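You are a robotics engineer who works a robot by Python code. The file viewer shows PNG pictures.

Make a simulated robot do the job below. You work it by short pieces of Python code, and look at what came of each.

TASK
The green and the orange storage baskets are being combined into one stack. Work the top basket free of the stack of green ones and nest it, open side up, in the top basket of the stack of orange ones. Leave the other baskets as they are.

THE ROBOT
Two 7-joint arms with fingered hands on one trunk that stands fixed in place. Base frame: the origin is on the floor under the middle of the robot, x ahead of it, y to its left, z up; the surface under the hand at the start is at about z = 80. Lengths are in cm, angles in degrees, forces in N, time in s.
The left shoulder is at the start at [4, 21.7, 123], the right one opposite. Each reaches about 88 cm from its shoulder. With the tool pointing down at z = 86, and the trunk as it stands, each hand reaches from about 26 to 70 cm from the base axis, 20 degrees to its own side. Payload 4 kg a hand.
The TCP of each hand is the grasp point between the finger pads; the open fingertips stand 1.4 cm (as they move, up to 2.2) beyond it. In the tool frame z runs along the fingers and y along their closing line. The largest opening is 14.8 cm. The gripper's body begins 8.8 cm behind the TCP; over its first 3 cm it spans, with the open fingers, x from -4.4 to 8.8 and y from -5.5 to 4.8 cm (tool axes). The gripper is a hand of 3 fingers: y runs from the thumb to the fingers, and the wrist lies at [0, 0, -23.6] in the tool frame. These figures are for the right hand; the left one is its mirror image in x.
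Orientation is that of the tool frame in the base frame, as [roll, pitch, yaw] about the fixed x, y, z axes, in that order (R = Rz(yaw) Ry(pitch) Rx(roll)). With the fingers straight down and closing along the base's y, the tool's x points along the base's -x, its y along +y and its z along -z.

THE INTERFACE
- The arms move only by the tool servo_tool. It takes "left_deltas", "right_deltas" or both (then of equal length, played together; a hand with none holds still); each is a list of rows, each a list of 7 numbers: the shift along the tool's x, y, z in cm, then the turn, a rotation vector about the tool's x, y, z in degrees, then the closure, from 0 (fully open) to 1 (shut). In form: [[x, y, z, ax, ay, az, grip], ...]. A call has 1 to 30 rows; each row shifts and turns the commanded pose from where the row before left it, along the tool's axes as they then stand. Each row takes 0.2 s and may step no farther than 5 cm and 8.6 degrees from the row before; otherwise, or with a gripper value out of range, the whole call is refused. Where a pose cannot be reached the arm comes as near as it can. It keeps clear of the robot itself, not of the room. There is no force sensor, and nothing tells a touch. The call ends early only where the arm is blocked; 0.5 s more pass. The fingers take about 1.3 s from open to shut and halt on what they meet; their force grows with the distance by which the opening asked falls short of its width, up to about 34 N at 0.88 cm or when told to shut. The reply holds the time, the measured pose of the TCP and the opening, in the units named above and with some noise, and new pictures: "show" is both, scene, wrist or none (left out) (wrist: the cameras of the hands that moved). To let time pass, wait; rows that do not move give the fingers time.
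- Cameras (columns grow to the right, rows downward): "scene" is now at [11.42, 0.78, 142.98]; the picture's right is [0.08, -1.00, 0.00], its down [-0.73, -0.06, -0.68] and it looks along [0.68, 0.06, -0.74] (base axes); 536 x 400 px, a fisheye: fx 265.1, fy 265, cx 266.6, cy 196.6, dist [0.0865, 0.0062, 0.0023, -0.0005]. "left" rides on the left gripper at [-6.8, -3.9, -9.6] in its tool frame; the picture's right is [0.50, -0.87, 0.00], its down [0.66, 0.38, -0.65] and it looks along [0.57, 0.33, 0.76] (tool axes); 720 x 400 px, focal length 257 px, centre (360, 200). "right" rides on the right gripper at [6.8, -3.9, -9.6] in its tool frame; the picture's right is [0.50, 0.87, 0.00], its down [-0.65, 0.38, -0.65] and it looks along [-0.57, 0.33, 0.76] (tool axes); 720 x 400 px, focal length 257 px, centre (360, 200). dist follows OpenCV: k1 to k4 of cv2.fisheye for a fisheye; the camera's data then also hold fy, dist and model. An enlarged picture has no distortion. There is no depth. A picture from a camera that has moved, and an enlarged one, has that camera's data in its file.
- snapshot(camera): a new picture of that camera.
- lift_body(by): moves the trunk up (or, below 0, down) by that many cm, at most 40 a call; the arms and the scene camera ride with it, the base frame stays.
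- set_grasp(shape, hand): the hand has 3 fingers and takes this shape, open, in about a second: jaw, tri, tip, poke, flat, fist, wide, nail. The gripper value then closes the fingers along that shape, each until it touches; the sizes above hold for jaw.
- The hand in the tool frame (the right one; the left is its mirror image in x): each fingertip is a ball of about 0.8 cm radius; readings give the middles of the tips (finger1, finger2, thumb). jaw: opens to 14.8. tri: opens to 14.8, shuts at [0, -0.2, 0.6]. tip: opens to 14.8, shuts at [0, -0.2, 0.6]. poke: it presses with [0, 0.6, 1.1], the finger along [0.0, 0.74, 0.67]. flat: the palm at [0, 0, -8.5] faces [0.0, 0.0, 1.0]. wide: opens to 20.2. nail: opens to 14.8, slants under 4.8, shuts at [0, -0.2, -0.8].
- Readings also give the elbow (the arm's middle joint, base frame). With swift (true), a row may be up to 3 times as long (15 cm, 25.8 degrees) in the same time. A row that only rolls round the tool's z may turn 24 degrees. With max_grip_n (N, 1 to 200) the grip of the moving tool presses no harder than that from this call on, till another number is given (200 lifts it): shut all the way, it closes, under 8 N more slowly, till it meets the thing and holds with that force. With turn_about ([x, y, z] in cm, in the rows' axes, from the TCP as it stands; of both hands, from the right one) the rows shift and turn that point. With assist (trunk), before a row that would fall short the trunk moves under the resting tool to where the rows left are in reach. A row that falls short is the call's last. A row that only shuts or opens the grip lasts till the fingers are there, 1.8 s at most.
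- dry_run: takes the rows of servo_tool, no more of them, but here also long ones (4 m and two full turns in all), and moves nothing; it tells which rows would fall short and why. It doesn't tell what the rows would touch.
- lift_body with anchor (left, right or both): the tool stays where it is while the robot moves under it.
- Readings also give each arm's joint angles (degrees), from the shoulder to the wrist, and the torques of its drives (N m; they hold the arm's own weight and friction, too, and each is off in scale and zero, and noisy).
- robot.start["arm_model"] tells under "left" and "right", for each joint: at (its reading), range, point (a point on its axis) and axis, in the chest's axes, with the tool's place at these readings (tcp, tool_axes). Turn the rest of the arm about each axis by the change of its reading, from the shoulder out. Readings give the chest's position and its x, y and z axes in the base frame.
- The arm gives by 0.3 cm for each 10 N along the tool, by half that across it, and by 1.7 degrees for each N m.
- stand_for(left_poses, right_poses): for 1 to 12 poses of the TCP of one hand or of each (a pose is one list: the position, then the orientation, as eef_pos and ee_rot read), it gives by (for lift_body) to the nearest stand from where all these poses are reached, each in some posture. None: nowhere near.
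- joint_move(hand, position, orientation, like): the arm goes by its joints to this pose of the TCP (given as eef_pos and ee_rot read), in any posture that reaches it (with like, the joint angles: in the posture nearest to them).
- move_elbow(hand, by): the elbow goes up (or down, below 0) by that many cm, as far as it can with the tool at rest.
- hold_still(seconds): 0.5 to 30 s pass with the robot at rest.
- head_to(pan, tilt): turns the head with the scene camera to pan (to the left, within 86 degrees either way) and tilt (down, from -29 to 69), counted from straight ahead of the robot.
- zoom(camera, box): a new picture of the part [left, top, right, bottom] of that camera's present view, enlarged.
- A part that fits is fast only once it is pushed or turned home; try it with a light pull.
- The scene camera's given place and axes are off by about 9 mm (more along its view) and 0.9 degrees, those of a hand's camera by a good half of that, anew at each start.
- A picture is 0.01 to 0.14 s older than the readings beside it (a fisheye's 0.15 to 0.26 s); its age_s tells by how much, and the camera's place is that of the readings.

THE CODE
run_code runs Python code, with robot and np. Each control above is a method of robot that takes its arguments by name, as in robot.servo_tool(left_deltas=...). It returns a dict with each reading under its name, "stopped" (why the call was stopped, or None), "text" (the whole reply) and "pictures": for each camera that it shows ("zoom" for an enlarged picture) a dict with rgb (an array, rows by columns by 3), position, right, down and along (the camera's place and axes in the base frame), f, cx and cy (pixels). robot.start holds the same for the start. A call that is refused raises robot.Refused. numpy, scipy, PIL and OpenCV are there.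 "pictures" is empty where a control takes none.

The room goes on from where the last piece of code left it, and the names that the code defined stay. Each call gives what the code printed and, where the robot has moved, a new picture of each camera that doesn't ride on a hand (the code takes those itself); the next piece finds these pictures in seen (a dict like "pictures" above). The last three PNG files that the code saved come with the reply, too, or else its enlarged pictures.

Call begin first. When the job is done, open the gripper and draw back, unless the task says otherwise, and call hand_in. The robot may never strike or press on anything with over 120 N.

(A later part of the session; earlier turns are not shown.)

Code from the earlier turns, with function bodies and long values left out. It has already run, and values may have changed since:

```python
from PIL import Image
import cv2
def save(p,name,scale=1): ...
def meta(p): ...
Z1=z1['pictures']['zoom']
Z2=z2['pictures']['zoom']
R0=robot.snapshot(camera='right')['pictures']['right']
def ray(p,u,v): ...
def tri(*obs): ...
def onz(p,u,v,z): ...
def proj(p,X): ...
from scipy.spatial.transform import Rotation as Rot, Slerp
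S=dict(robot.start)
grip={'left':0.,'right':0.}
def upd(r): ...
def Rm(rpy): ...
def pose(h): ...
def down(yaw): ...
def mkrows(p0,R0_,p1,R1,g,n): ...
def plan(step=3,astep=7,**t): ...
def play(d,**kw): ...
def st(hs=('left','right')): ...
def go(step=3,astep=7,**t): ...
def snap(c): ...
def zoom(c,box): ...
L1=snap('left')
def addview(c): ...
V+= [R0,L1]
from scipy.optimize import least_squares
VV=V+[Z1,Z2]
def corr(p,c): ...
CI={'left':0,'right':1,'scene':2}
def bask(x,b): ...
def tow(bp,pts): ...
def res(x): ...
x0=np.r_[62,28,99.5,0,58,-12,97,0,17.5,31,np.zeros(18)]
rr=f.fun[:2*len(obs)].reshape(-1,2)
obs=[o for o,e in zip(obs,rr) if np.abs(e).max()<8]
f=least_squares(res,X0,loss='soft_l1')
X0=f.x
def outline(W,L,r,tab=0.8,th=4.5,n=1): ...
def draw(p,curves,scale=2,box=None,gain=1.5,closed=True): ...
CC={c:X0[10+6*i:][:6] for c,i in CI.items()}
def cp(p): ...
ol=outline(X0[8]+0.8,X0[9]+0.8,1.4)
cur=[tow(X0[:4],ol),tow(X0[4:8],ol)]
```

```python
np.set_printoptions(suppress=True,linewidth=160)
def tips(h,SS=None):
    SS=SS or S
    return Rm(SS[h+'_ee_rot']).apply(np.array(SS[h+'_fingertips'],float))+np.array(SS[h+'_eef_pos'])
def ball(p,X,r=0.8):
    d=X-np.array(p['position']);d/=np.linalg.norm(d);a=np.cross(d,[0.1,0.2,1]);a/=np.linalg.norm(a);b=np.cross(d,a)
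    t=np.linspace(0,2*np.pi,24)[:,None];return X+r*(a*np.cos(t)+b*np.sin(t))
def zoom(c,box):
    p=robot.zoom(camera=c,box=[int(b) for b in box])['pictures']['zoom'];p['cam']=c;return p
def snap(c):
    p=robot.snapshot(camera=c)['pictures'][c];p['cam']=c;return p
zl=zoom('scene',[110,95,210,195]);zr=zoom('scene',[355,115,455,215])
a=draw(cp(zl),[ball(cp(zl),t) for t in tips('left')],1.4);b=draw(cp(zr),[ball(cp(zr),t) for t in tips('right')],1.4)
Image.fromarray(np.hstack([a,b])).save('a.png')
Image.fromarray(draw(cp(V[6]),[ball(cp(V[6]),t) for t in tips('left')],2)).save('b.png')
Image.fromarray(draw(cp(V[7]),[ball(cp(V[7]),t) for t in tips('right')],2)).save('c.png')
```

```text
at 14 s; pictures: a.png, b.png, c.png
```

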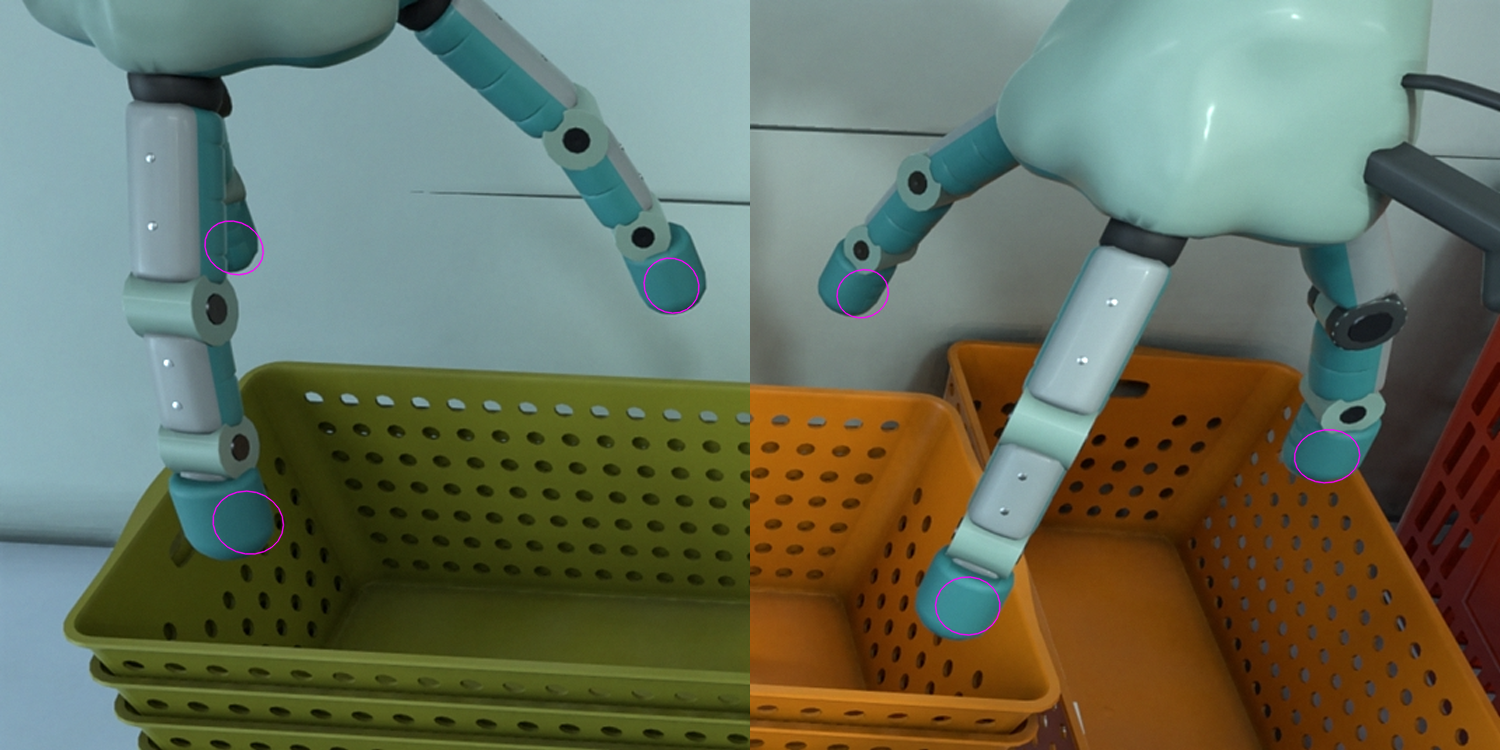

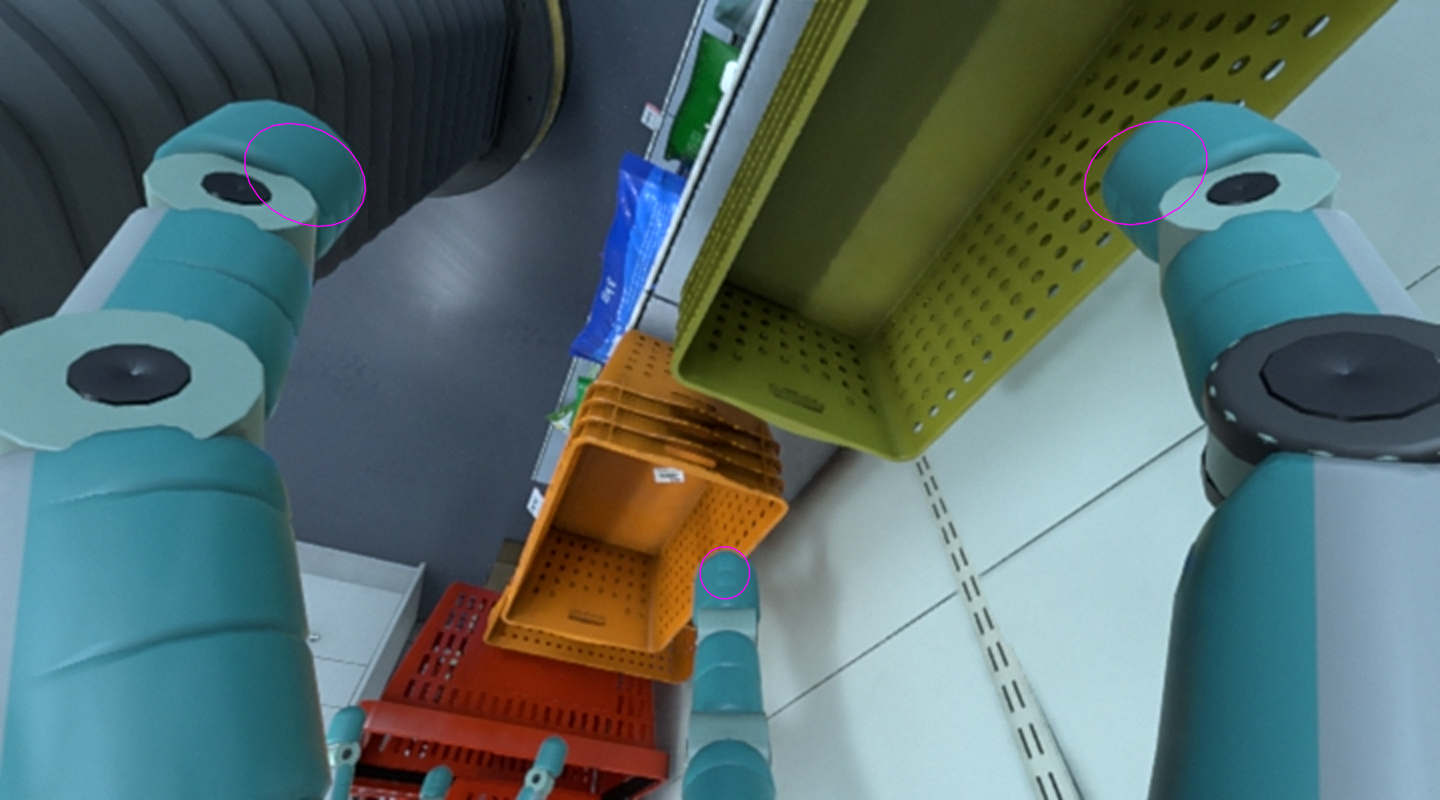

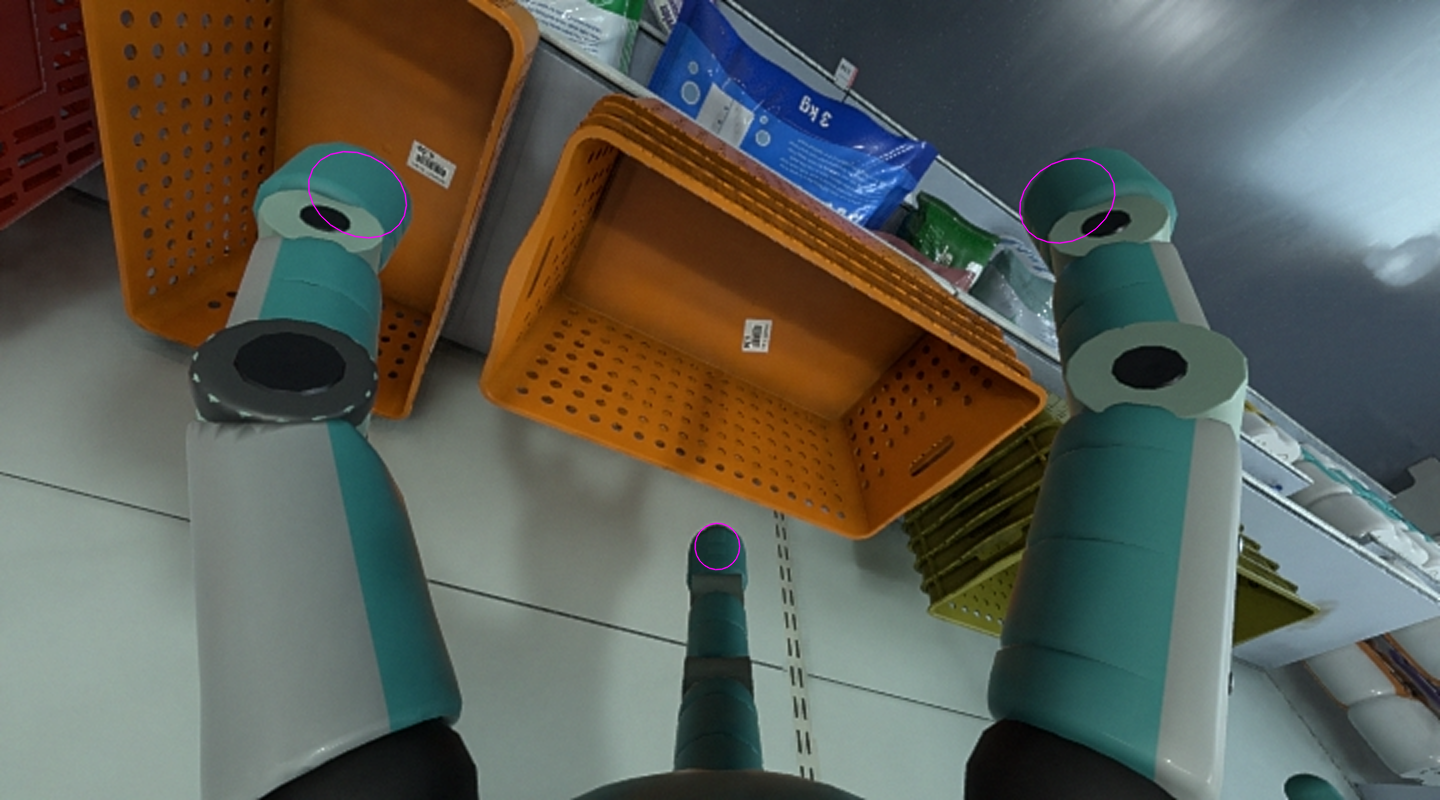

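```python
go(left=([48,15,120],down(20)),right=([48,-16,120],down(-160)))
def setgrip(h,g,**kw):
    grip[h]=g
    r=upd(robot.servo_tool(**{h+'_deltas':[[0,0,0,0,0,0,g]]},**kw));print(h,'gap',S[h+'_finger_gap'],S[h+'_fingertips']);return r
setgrip('left',0.75);setgrip('left',0.93)
upd(robot.set_grasp(shape='poke',hand='right'));print(S['right_fingertips'],S['right_finger_gap'])
sc=snap('scene')
def around(X,half=45,cam='scene',p=None):
    p=p or snap(cam)
    u,v=proj(cp(p),X)[0];H,W=p['rgb'].shape[:2]
    u=min(max(u,half),W-half);v=min(max(v,half),H-half)
    return zoom(cam,[u-half,v-half,u+half,v+half])
zl=around(pose('left')[0]+[0,0,5],50,p=sc);zr=around(pose('right')[0]+[0,0,5],55,p=sc)
a=draw(cp(zl),[ball(cp(zl),t) for t in tips('left')],1.4);b=draw(cp(zr),[ball(cp(zr),t) for t in tips('right')],1.4)
Image.fromarray(np.hstack([a,b])).save('a.png')
l=snap('left');r=snap('right')
Image.fromarray(np.vstack([draw(cp(l),[ball(cp(l),t) for t in tips('left')],1.5),draw(cp(r),[ball(cp(r),t) for t in tips('right')],1.5)])).save('b.png')
```

```text
left [47.89, 14.99, 120.05] [179.9, -0.1, 19.9] gap 14.77 q [107.3, 30.9, -76.4, 94.5, -129.0, 143.1, 122.1] elb [34.7, 38.03, 132.98]
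right [47.85, -15.85, 120.03] [179.6, 0.0, -160.1] gap 14.78 q [119.3, 32.9, -95.0, 94.8, -106.7, 122.1, 90.9] elb [32.32, -39.36, 138.2]
left gap 3.69 [[-2.06, 1.16, 0.51], [2.13, 1.18, 0.45], [-0.01, -2.62, 0.57]]
left gap 1.12 [[-1.13, 0.59, 0.46], [1.07, 0.58, 0.41], [0.0, -1.23, 0.49]]
[[1.32, 0.8, -2.83], [-1.43, 0.76, -3.0], [0.03, 0.2, 0.59]] 0.0
at 22 s; pictures: scene, a.png, b.png
```

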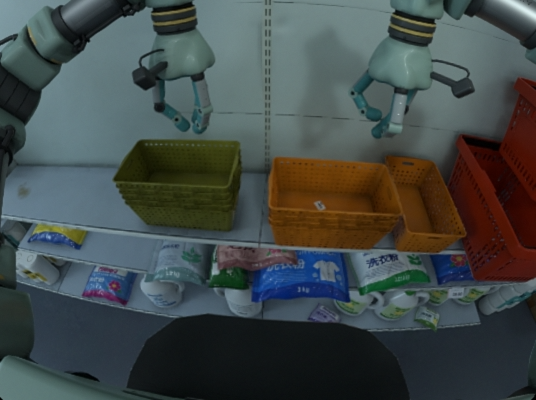

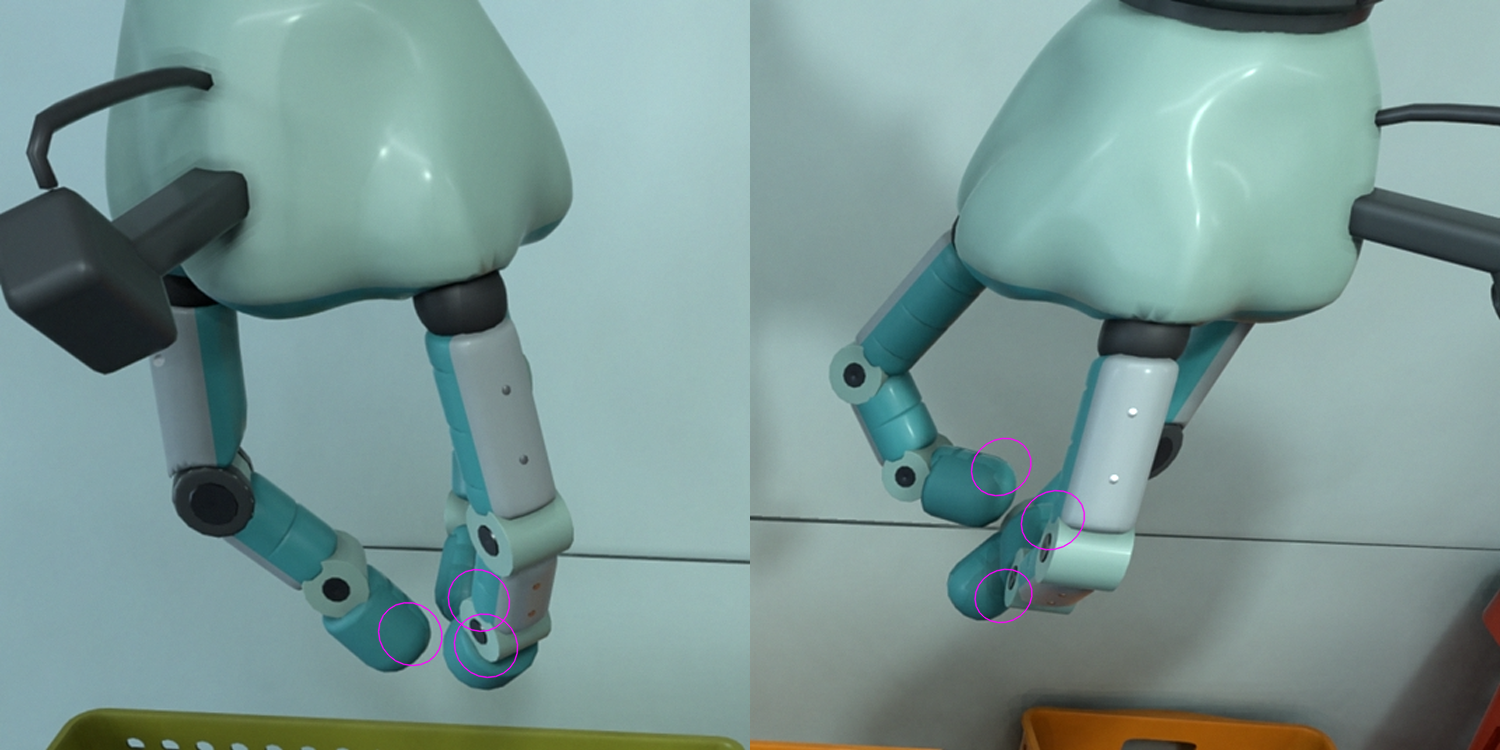

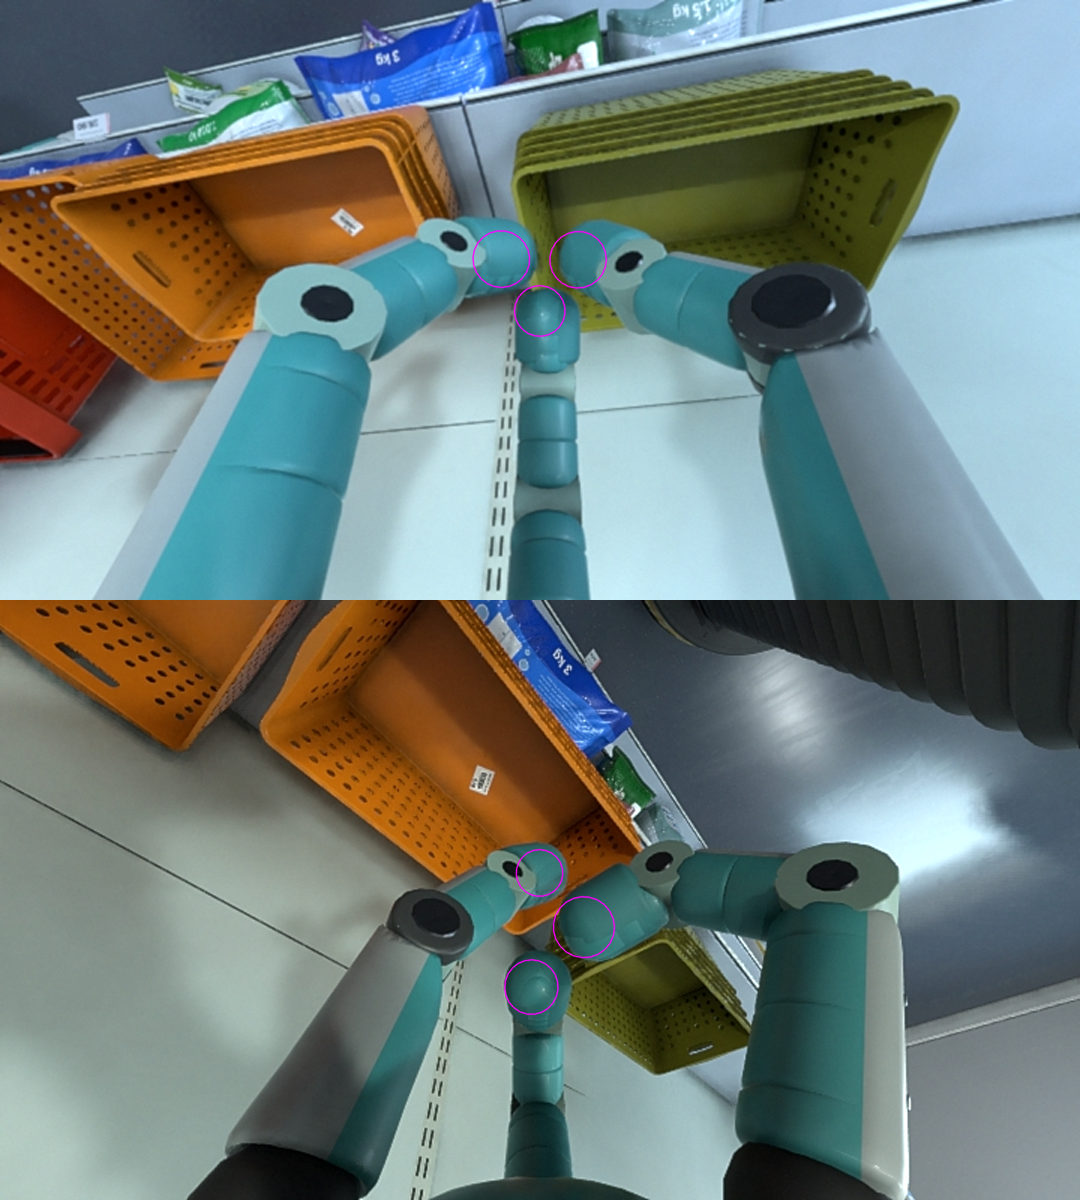

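```python
AM=robot.start['arm_model']
def fk(h,q,chest=None):
    m=AM[h];R=np.eye(3);t=np.zeros(3);pts=[]
    for i in range(7):
        a=np.array(m['axis'][i]);a=a/np.linalg.norm(a);p=np.array(m['point'][i])
        pts.append(R@p+t)
        Ri=Rot.from_rotvec(a*np.radians(q[i]-m['at'][i])).as_matrix()
        t=t+R@(p-Ri@p);R=R@Ri
    c=np.array(S['chest position'] if chest is None else chest);CA=np.array(S['chest axes']).T
    return c+CA@(R@np.array(m['tcp'])+t),Rot.from_matrix(CA@R@np.array(m['tool_axes']).T),[c+CA@p for p in pts]
def ik(h,p,R,q0,w=0.002,chest=None):
    rg=np.array(AM[h]['range']);q0=np.clip(q0,rg[:,0]+1,rg[:,1]-1)
    def r(q):
        a,b,_=fk(h,q,chest);return np.r_[a-p,(b*R.inv()).as_rotvec(degrees=True)*0.5,w*(q-q0)]
    f=least_squares(r,q0,bounds=(rg[:,0],rg[:,1]),max_nfev=60);return f.x,np.linalg.norm(f.fun[:6])
print(fk('left',S['left_joint angles'])[0],S['left_eef_pos'],S['chest position'])
def tiltf(t,yaw): return Rot.from_euler('y',-t,degrees=True)*down(yaw)
RA=tiltf(30,90);RB=tiltf(47,-90)
print(RA.as_matrix().round(2))
rng=np.random.default_rng(0)
for nm,R in(('A',RA),('B',RB)):
  for q0 in ([107,31,-76,94,-129,143,160],[107,31,-76,94,-129,143,-150],[107,31,-76,94,-129,143,0],[60,30,-40,90,0,-100,0],[60,30,-40,90,100,-100,0],[60,30,-40,90,-100,100,100]):
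    q=np.array(q0,float);out=[]
    for p in([52.5,27.3,99],[52.5,27.3,113],[49,-13,113],[49,-13,99]):
        q,e=ik('left',np.array(p),R,q);out.append((q.round(0),round(e,1)))
    print(nm,out[0],out[2],max(o[1] for o in out))
# stack pitch
for nm,bp,p,n in(('G',X0[:4],cp(Z1),5),('O',X0[4:8],cp(Z2),4)):
    Image.fromarray(draw(p,[tow(bp-[0,0,2.15*i,0],ol)[24:62] for i in range(n)],2,closed=False)).save(nm+'.png')
```

```text
[ 47.41743443  15.00002561 120.2754788 ] [47.88, 15.01, 120.04] [0.65, 0.03, 122.7]
[[ 0.    0.87  0.5 ]
 [ 1.   -0.    0.  ]
 [ 0.    0.5  -0.87]]
A (array([  45.,   48.,  -28.,  115., -164.,  122.,  172.]), np.float64(5.4)) (array([ 104.,  -23.,  -70.,   39., -164.,  143.,  172.]), np.float64(13.8)) 17.7
A (array([  75.,   57.,  -77.,  122., -153.,   97., -145.]), np.float64(0.0)) (array([ 101.,   -6.,  -82.,   93., -153.,  126., -128.]), np.float64(0.0)) 0.0
A (array([ 106.,   55., -119.,  122., -141.,   73., -123.]), np.float64(0.0)) (array([ 117.,   -7., -101.,   93., -122.,   95., -109.]), np.float64(0.0)) 0.0
A (array([  46.,  -23.,   36.,  122.,   42., -164.,   25.]), np.float64(0.2)) (array([  93.,   -8.,  -74.,   93.,  118., -141.,  147.]), np.float64(0.0)) 4.9
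A (array([  54.,   51.,  -48.,  122.,   90., -117.,   94.]), np.float64(0.0)) (array([  99.,   -7.,  -80.,   93.,  116., -130.,  142.]), np.float64(0.0)) 0.0
A (array([  45.,   48.,  -28.,  115., -164.,  122.,  172.]), np.float64(5.4)) (array([ 104.,  -23.,  -70.,   39., -164.,  143.,  172.]), np.float64(13.8)) 17.7
B (array([ 104.,   59., -122.,  130., -164.,   72.,   70.]), np.float64(2.0)) (array([ 117.,   -9., -104.,  104., -143.,  103.,   84.]), np.float64(0.0)) 2.0
B (array([ 104.,   59., -121.,  130., -164.,   72.,   70.]), np.float64(2.0)) (array([ 117.,   -9., -103.,  104., -144.,  103.,   84.]), np.float64(0.0)) 2.0
B (array([ 104.,   59., -121.,  130., -164.,   72.,   70.]), np.float64(2.0)) (array([ 117.,   -9., -103.,  104., -144.,  103.,   84.]), np.float64(0.0)) 2.0
B (array([ 59.,  60., -68., 132.,  59., -94., -81.]), np.float64(0.0)) (array([ 105.,   -7.,  -92.,  104.,  103., -124.,  -27.]), np.float64(0.0)) 0.0
B (array([ 52.,  59., -60., 132.,  60., -97., -84.]), np.float64(0.0)) (array([ 103.,   -7.,  -90.,  104.,  103., -128.,  -26.]), np.float64(0.0)) 0.0
B (array([ 104.,   59., -121.,  130., -164.,   72.,   70.]), np.float64(2.0)) (array([ 117.,   -9., -103.,  104., -144.,  103.,   84.]), np.float64(0.0)) 2.0
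at 22 s; pictures: G.png, O.png
```

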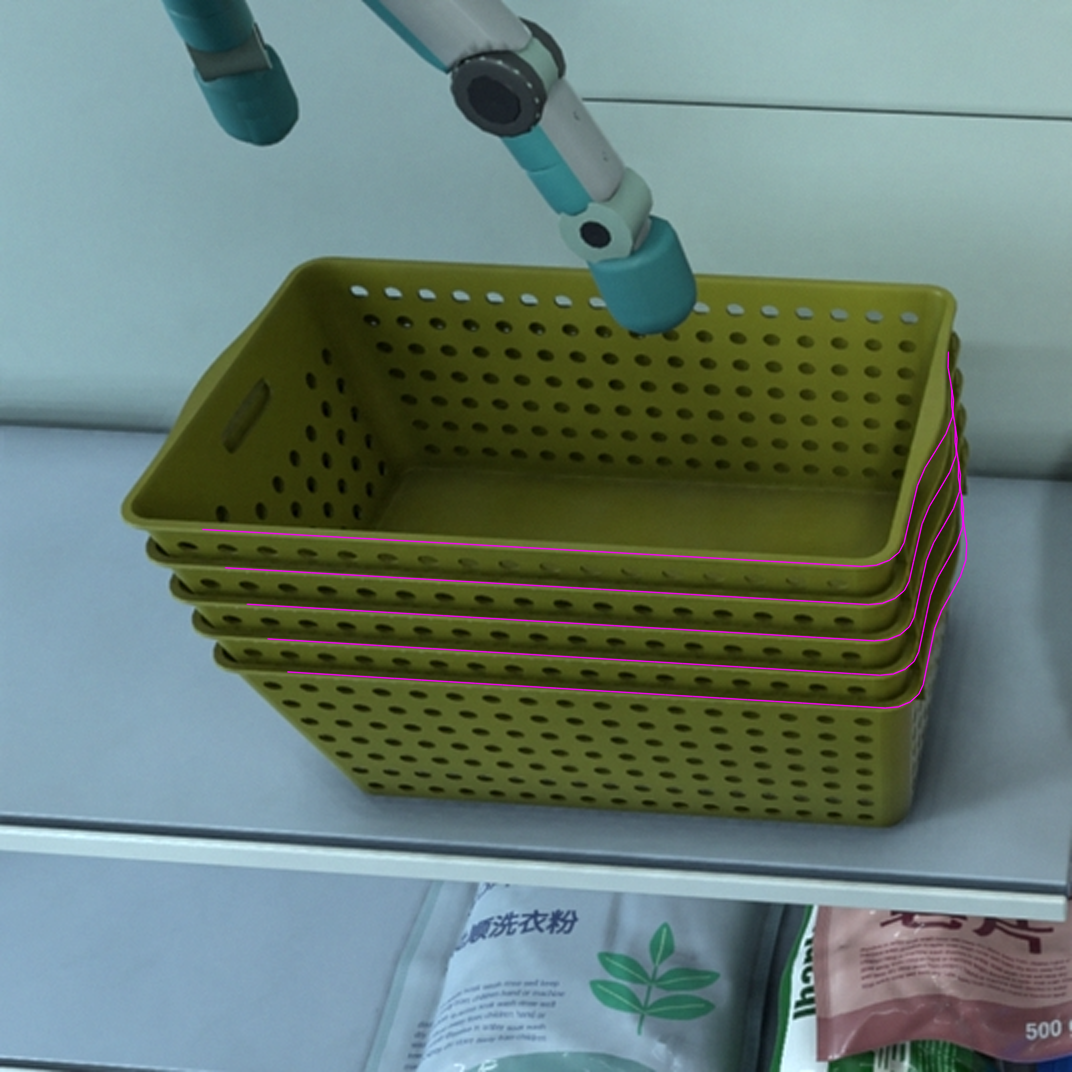

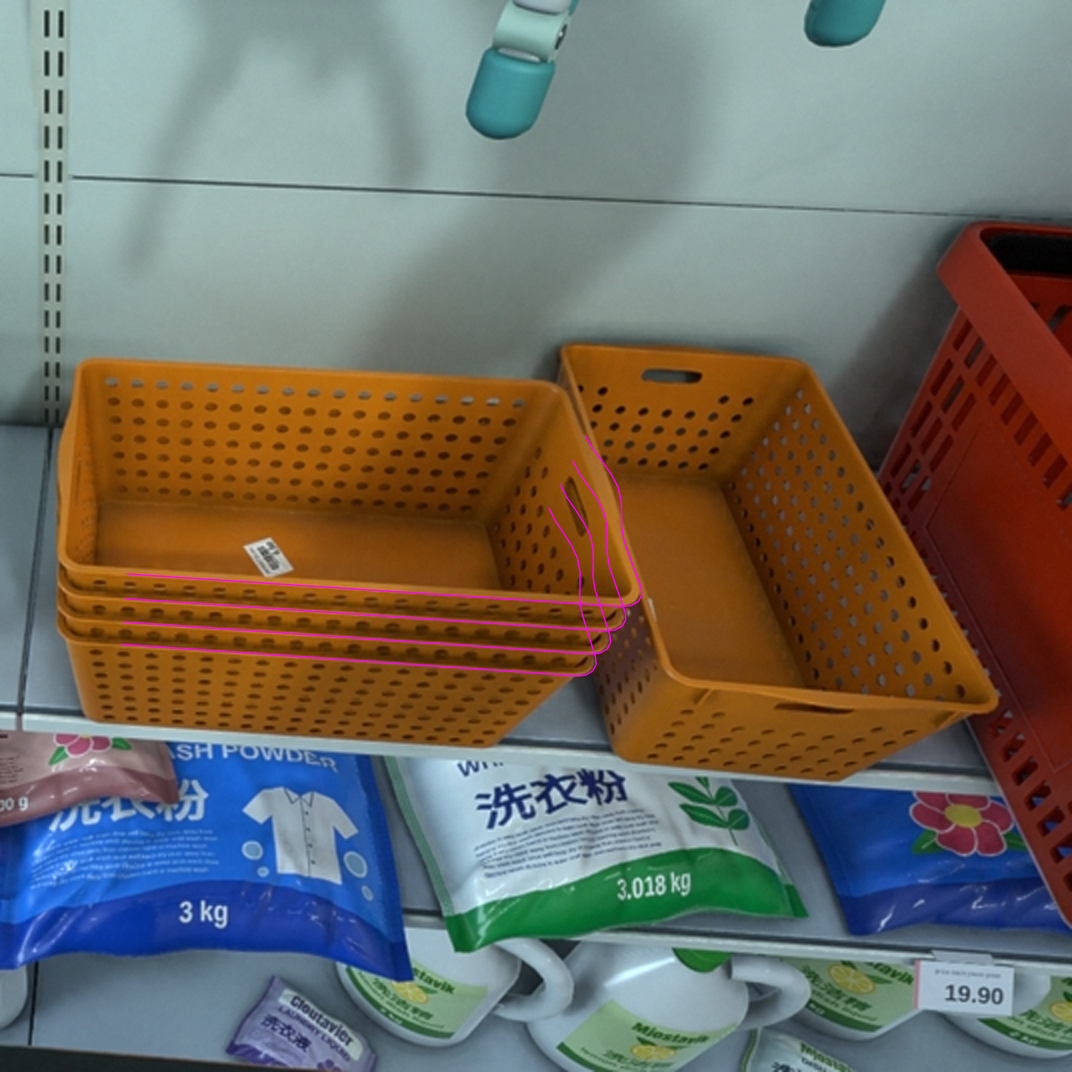

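```python
upd(robot.set_grasp(shape='jaw',hand='right'));grip['right']=0
setgrip('right',0.7);setgrip('left',0.7)
def endR(h,lean=15,out=5):
    return Rot.from_euler('x',(-out if h=='left' else out),degrees=True)*Rot.from_euler('y',-lean,degrees=True)*down(0 if h=='left' else 180)
RL=endR('left');RR=endR('right')
print(RL.as_matrix().round(2),RR.as_matrix().round(2))
G=X0[:4].copy();O=X0[4:8].copy()
def tcp_for_thumb(R,X,r=1.5): return np.array(X)-R.apply([0,-r,0.5])
PL=tcp_for_thumb(RL,tow(G,[0,16.35,-1.2])[0]);PR=tcp_for_thumb(RR,tow(G,[0,-16.35,-1.2])[0])
print(PL,PR)
d=plan(left=(PL+[0,0,14],RL));print(robot.dry_run(**d)['text'])
d=plan(right=(PR+[0,0,14],RR));print(robot.dry_run(**d)['text'])
print(robot.stand_for(left_poses=[list(PL+[0,0,z])+list(RL.as_euler('xyz',degrees=True)) for z in(0,14)]+[list(PL+[-3.6,-40.2,z])+list(RL.as_euler('xyz',degrees=True)) for z in(0,14)],
 right_poses=[list(PR+[0,0,z])+list(RR.as_euler('xyz',degrees=True)) for z in(0,14)]+[list(PR+[-3.6,-40.2,z])+list(RR.as_euler('xyz',degrees=True)) for z in(0,14)])['text'])
```

```text
right gap 4.27 [[2.56, 1.54, 0.57], [-2.51, 1.54, 0.55], [0.01, -2.92, 0.62]]
left gap 4.5 [[-2.61, 1.5, 0.58], [2.58, 1.47, 0.59], [-0.09, -2.97, 0.68]]
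[[ 0.97 -0.    0.26]
 [ 0.02 -1.   -0.08]
 [ 0.26  0.09 -0.96]] [[-0.97  0.    0.26]
 [ 0.02  1.    0.08]
 [-0.26  0.09 -0.96]]
[61.05885295 42.15130943 99.31806803] [61.09866539 12.35573178 99.31806803]
every row is in reach
left fingertips at the last pose, as now bent (base frame): [[58.8, 40.5, 112.1], [63.8, 40.7, 113.5], [61.3, 45.1, 112.4]]
every row is in reach
right fingertips at the last pose, as now bent (base frame): [[58.8, 14.0, 112.2], [63.8, 13.9, 113.5], [61.3, 9.4, 112.5]]
by: None
at 27 s; pictures: scene
```

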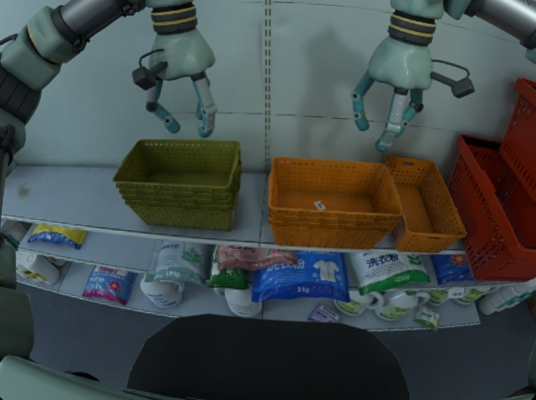

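```python
def P6(p,R): return [float(a) for a in list(p)+list(R.as_euler('xyz',degrees=True))]
for h,P,R in(('left',PL,RL),('right',PR,RR)):
    for off in([0,0,0],[0,0,14],[-3.6,-40.2,14],[-3.6,-40.2,0]):
        print(h,off,robot.stand_for(**{h+'_poses':[P6(P+off,R)]})['text'],ik(h,P+off,R,np.array(S[h+'_joint angles']))[0].round(0))
def path(h,wps,n):
    p,R=pose(h);rows=[]
    for (p1,R1),k in zip(wps,n):
        rows+=mkrows(p,R,np.array(p1),R1,grip[h],k);p,R=np.array(p1),R1
    return rows
offs=([0,0,14],[0,0,0],[0,0,13],[-3.6,-40.2,13],[-3.6,-40.2,0]);n=[6,3,3,10,3]
print(robot.dry_run(left_deltas=path('left',[(PL+o,RL) for o in offs],n),right_deltas=path('right',[(PR+o,RR) for o in offs],n))['text'])
```

```text
left [0, 0, 0] by: 0.0 [  80.   54.  -74.   73. -127.   96.   79.]
left [0, 0, 14] by: 10.0 [  99.   51.  -79.   67. -129.  114.   69.]
left [-3.6, -40.2, 14] by: 0.0 [  96.   15.  -75.   84. -139.  120.  118.]
left [-3.6, -40.2, 0] by: 0.0 [  81.   16.  -78.   89. -147.  109.  125.]
right [0, 0, 0] by: 10.0 [  91.   -9.  -93.   54. -126.   91.  128.]
right [0, 0, 14] by: None [ 106.  -11.  -92.   46. -117.  102.  117.]
right [-3.6, -40.2, 14] by: 0.0 [ 108.   48.  -93.   91. -117.  103.  102.]
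right [-3.6, -40.2, 0] by: 0.0 [  91.   50.  -93.   96. -123.   88.  112.]
every row is in reach
left fingertips at the last pose, as now bent (base frame): [[55.2, 0.4, 98.2], [60.2, 0.5, 99.5], [57.7, 4.9, 98.4]]
right fingertips at the last pose, as now bent (base frame): [[55.4, -26.3, 98.3], [60.4, -26.4, 99.7], [57.9, -30.8, 98.6]]
at 27 s; pictures: scene
```

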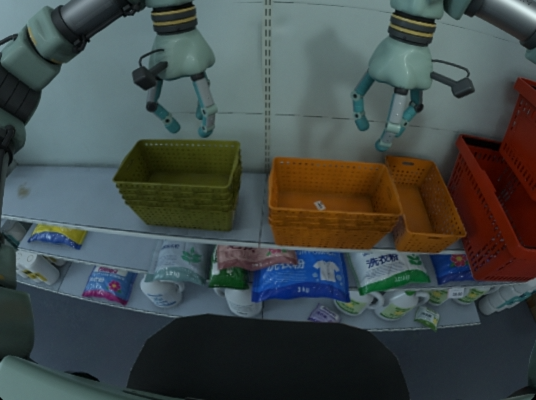

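```python
go(left=(PL+[0,0,14],RL),right=(PR+[0,0,14],RR))
go(left=(PL+[0,0,4],RL),right=(PR+[0,0,4],RR),step=2)
print(S['chest position'])
ol=outline(17.9,31.2,1.4,tab=0.6,th=5.5)
def rims(bp,n=2): return [tow(bp-[0,0,2.1*i,0],ol) for i in range(n)]
def look(cur=None,scene=True,half=30):
    cur=rims(G) if cur is None else cur
    l=snap('left');r=snap('right')
    Image.fromarray(np.vstack([draw(cp(l),cur,1.8),draw(cp(r),cur,1.8)])).save('a.png')
    if scene:
        sc=snap('scene')
        zl=around(pose('left')[0],half,p=sc);zr=around(pose('right')[0],half,p=sc)
        a=draw(cp(zl),[ball(cp(zl),t) for t in tips('left')]+cur,1.4);b=draw(cp(zr),[ball(cp(zr),t) for t in tips('right')]+cur,1.4)
        Image.fromarray(np.hstack([a,b])).save('b.png')
    return l,r
l,r=look(rims(G,1));V+=[l,r]
```

```text
left [61.03, 42.22, 113.19] [174.6, -14.9, 1.5] gap 4.52 q [100.0, 52.5, -80.4, 69.0, -127.3, 113.0, 70.7] elb [28.06, 48.82, 127.72]
right [61.19, 12.38, 113.29] [175.0, 15.3, 178.7] gap 4.32 q [105.5, -10.2, -91.1, 49.3, -118.9, 102.5, 118.7] elb [38.26, -12.4, 132.36]
left [61.23, 42.3, 103.31] [174.6, -14.9, 1.5] gap 4.52 q [86.6, 54.8, -76.6, 73.9, -126.0, 100.5, 78.2] elb [27.48, 49.85, 122.28]
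right [61.01, 12.36, 103.33] [175.2, 14.8, 178.9] gap 4.32 q [95.7, -8.3, -93.2, 56.0, -123.2, 94.6, 127.3] elb [39.55, -13.55, 126.4]
[0.65, 0.39, 122.78]
at 32 s; pictures: scene, a.png, b.png
```

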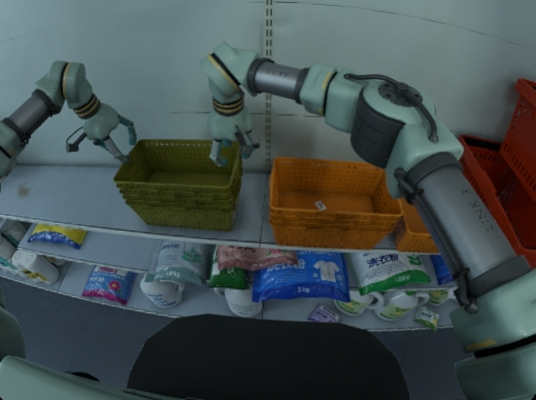

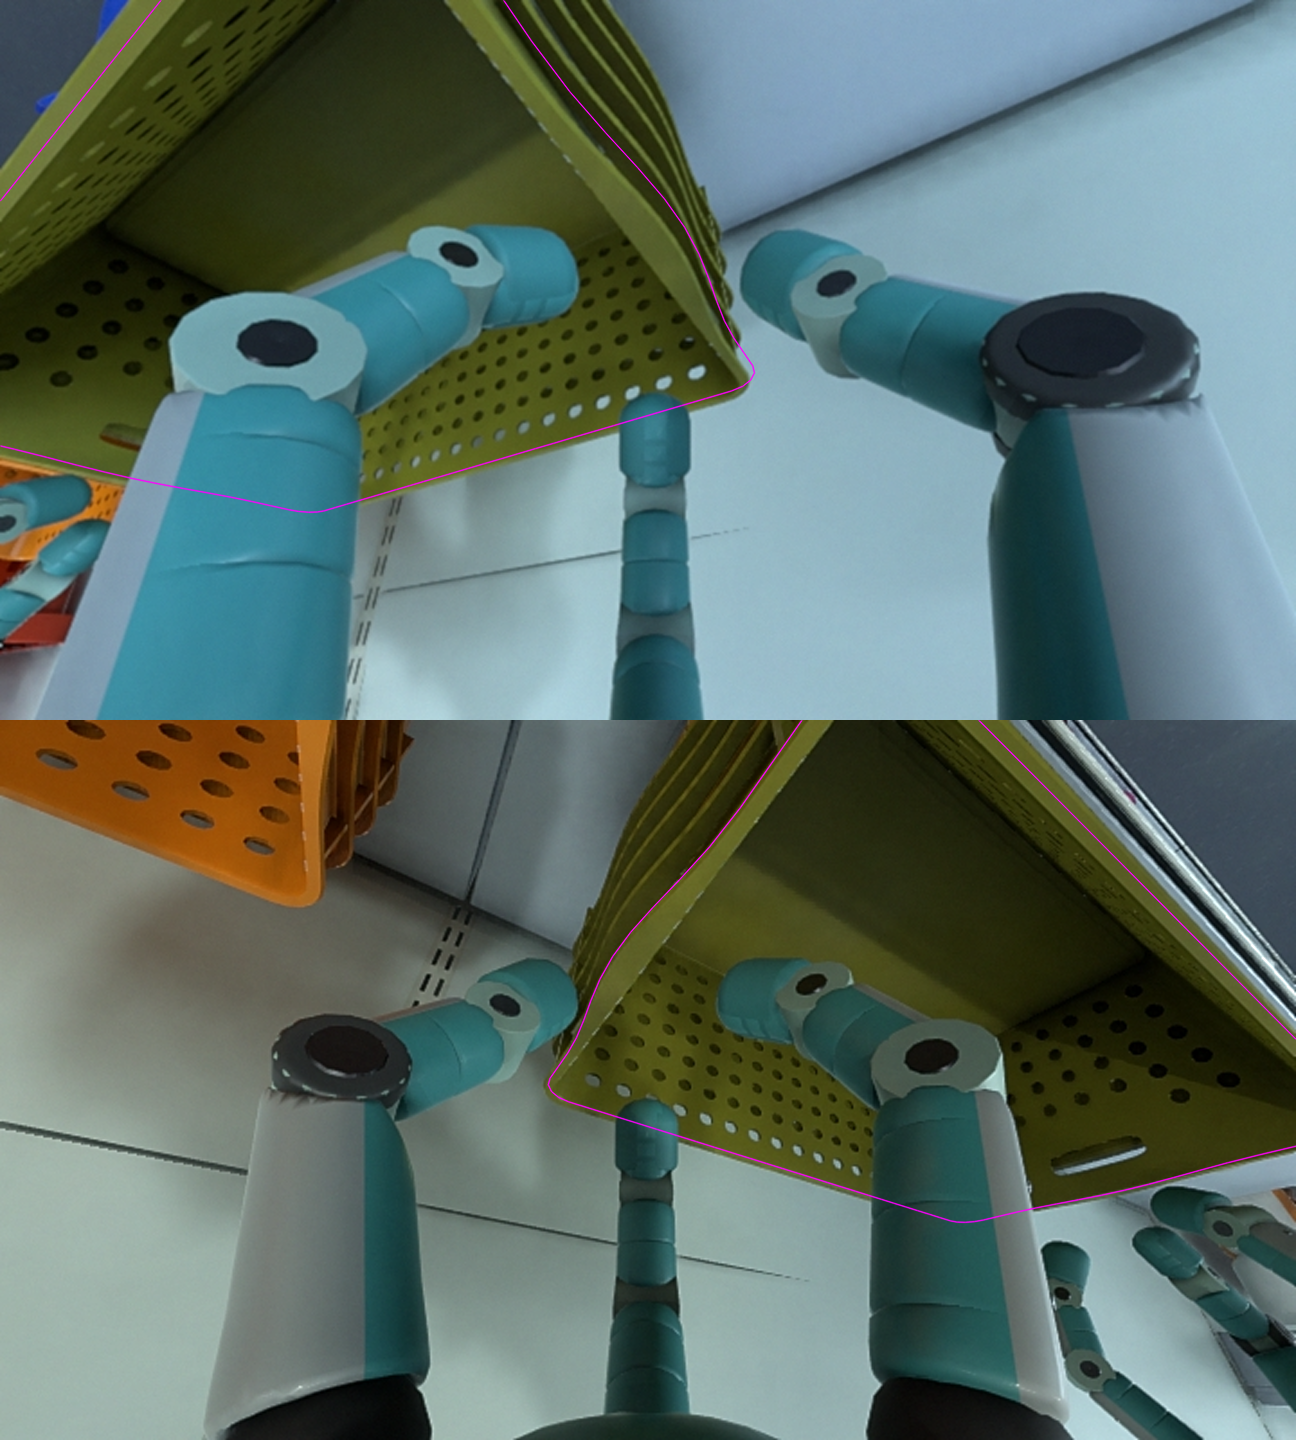

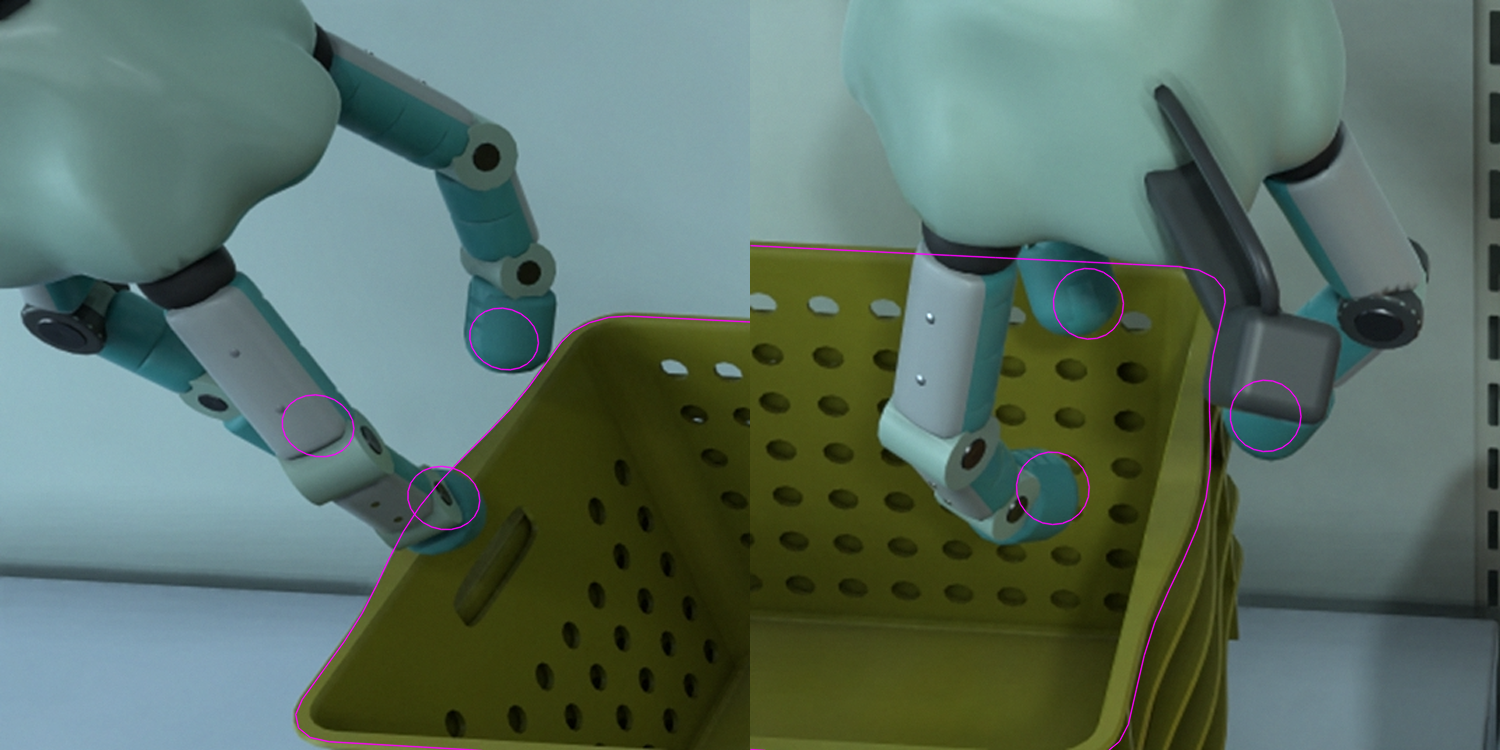

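```python
from scipy.ndimage import map_coordinates
def score(p,b):
    f=p['rgb'].astype(float)+2
    if b=='G': return (np.minimum(f[...,0]*1.25,f[...,1])-f[...,2])/(f[...,1]+8)*(f[...,0]<1.25*f[...,1])
    return (f[...,0]-np.maximum(f[...,2],f[...,1]))/(f[...,0]+8)
def edgepts(p,bp,b,ol,rad=5):
    q=cp(p);P=tow(bp,ol);T=np.roll(P,-1,0)-np.roll(P,1,0);N=np.cross(T,[0,0,1.]);N/=np.linalg.norm(N,axis=1)[:,None]
    sc=score(p,b);out=[];H,W=sc.shape
    f=p['rgb'].astype(float);teal=(f[...,1]>1.35*f[...,0]+3)&(f[...,2]>1.35*f[...,0]+3)
    for k,(X,n,t) in enumerate(zip(P,N,T)):
        v=X-q['position']
        if v@q['along']<3 or n@v/np.linalg.norm(v)<-0.02: continue
        a,b2,c=proj(q,[X,X+0.05*t,X+0.05*n]);tt=(b2-a)/np.linalg.norm(b2-a);nn=np.array([tt[1],-tt[0]])
        if nn@(c-a)<0: nn=-nn
        if not(rad+3<a[0]<W-rad-3 and rad+3<a[1]<H-rad-3): continue
        s=np.arange(-rad-2,rad+2.01,0.25);uv=a+s[:,None]*nn
        val=map_coordinates(sc,[uv[:,1],uv[:,0]],order=1)
        if teal[uv[:,1].astype(int),uv[:,0].astype(int)].any(): continue
        if val[:6].mean()<0.3 or val[-6:].mean()>0.1: continue
        ch=(f[...,1]-f[...,2]) if b=='G' else (f[...,0]-f[...,2])
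        val=map_coordinates(ch,[uv[:,1],uv[:,0]],order=1)
        g=-np.gradient(np.convolve(val,np.ones(5)/5,'same'));g[:6]=0;g[-6:]=0
        j=g.argmax();w=np.clip(g[max(j-5,0):j+6],0,None);s0=(w@s[max(j-5,0):j+6])/w.sum()
        out.append((k,a+s0*nn,nn))
    return out
VV=V+[Z1,Z2]
shape=np.array([17.9,31.2,1.4,0.6,5.5])
xx=np.r_[G,O,shape,X0[10:],np.zeros(6*len(VV))]
def vcam(x,i):
    return corr(corr(VV[i],x[13+6*CI[VV[i]['cam']]:][:6]),x[31+6*i:][:6])
for it,rad in enumerate((9,5,4)):
    ol=outline(*xx[8:13])
    E=[]
    for i,p in enumerate(VV):
        for b in 'GO':
            e=edgepts(p,bask(xx,b),b,ol,rad)
            if e: E.append((i,b,np.array([a[0] for a in e]),np.array([a[1] for a in e]),np.array([a[2] for a in e])))
    def res2(x):
        o=outline(*x[8:13]);r=[]
        for i,b,k,uv,nn in E:
            r.append(((proj(vcam(x,i),tow(bask(x,b),o[k]))-uv)*nn).sum(1)/0.8)
        r.append(x[13:31]/np.array([.3,.3,.8,.3,.3,.3]*2+[.5,.5,.8,.5,.5,.5]))
        r.append(x[31:]/np.tile([.04,.04,.04,.08,.08,.08],len(VV)))
        return np.concatenate(r)
    f=least_squares(res2,xx,loss='soft_l1',max_nfev=15);xx=f.x
    CC={c:xx[13+6*i:][:6] for c,i in CI.items()}
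    print(sum(len(e[2]) for e in E),np.median(np.abs(f.fun)).round(2),xx[:13].round(2),xx[13:31].round(2))
ol=outline(*xx[8:13])
Image.fromarray(np.vstack([draw(cp(l),rims(xx[:4])+[ball(cp(l),t) for t in tips('left')],1.8),draw(cp(r),rims(xx[:4])+rims(xx[4:8],1)+[ball(cp(r),t) for t in tips('right')],1.8)])).save('a.png')
```

```text
659 0.17 [ 60.83  26.93 100.39  -0.11  57.31 -13.02  98.27  -0.19  18.1   31.03   1.67   0.5    5.21] [-0.2  -0.15  1.59 -0.11 -0.08 -0.03  0.12  0.1  -0.52 -0.46  0.48 -0.07  0.83 -0.03 -0.11 -0.36  0.13  0.19]
708 0.16 [ 60.9   26.97 100.35  -0.23  57.34 -13.01  98.2   -0.33  18.08  31.04   1.58   0.5    5.29] [-0.38 -0.2   1.52 -0.19  0.22  0.11  0.11  0.11 -0.46 -0.41  0.47  0.03  0.85  0.03 -0.08 -0.33  0.09  0.27]
716 0.15 [ 60.9   26.92 100.33  -0.21  57.34 -13.06  98.2   -0.3   18.08  31.06   1.61   0.5    5.28] [-0.31 -0.16  1.56 -0.15  0.06  0.07  0.07  0.09 -0.48 -0.4   0.46  0.02  0.89 -0.04 -0.1  -0.39  0.1   0.25]
at 32 s; pictures: a.png
```

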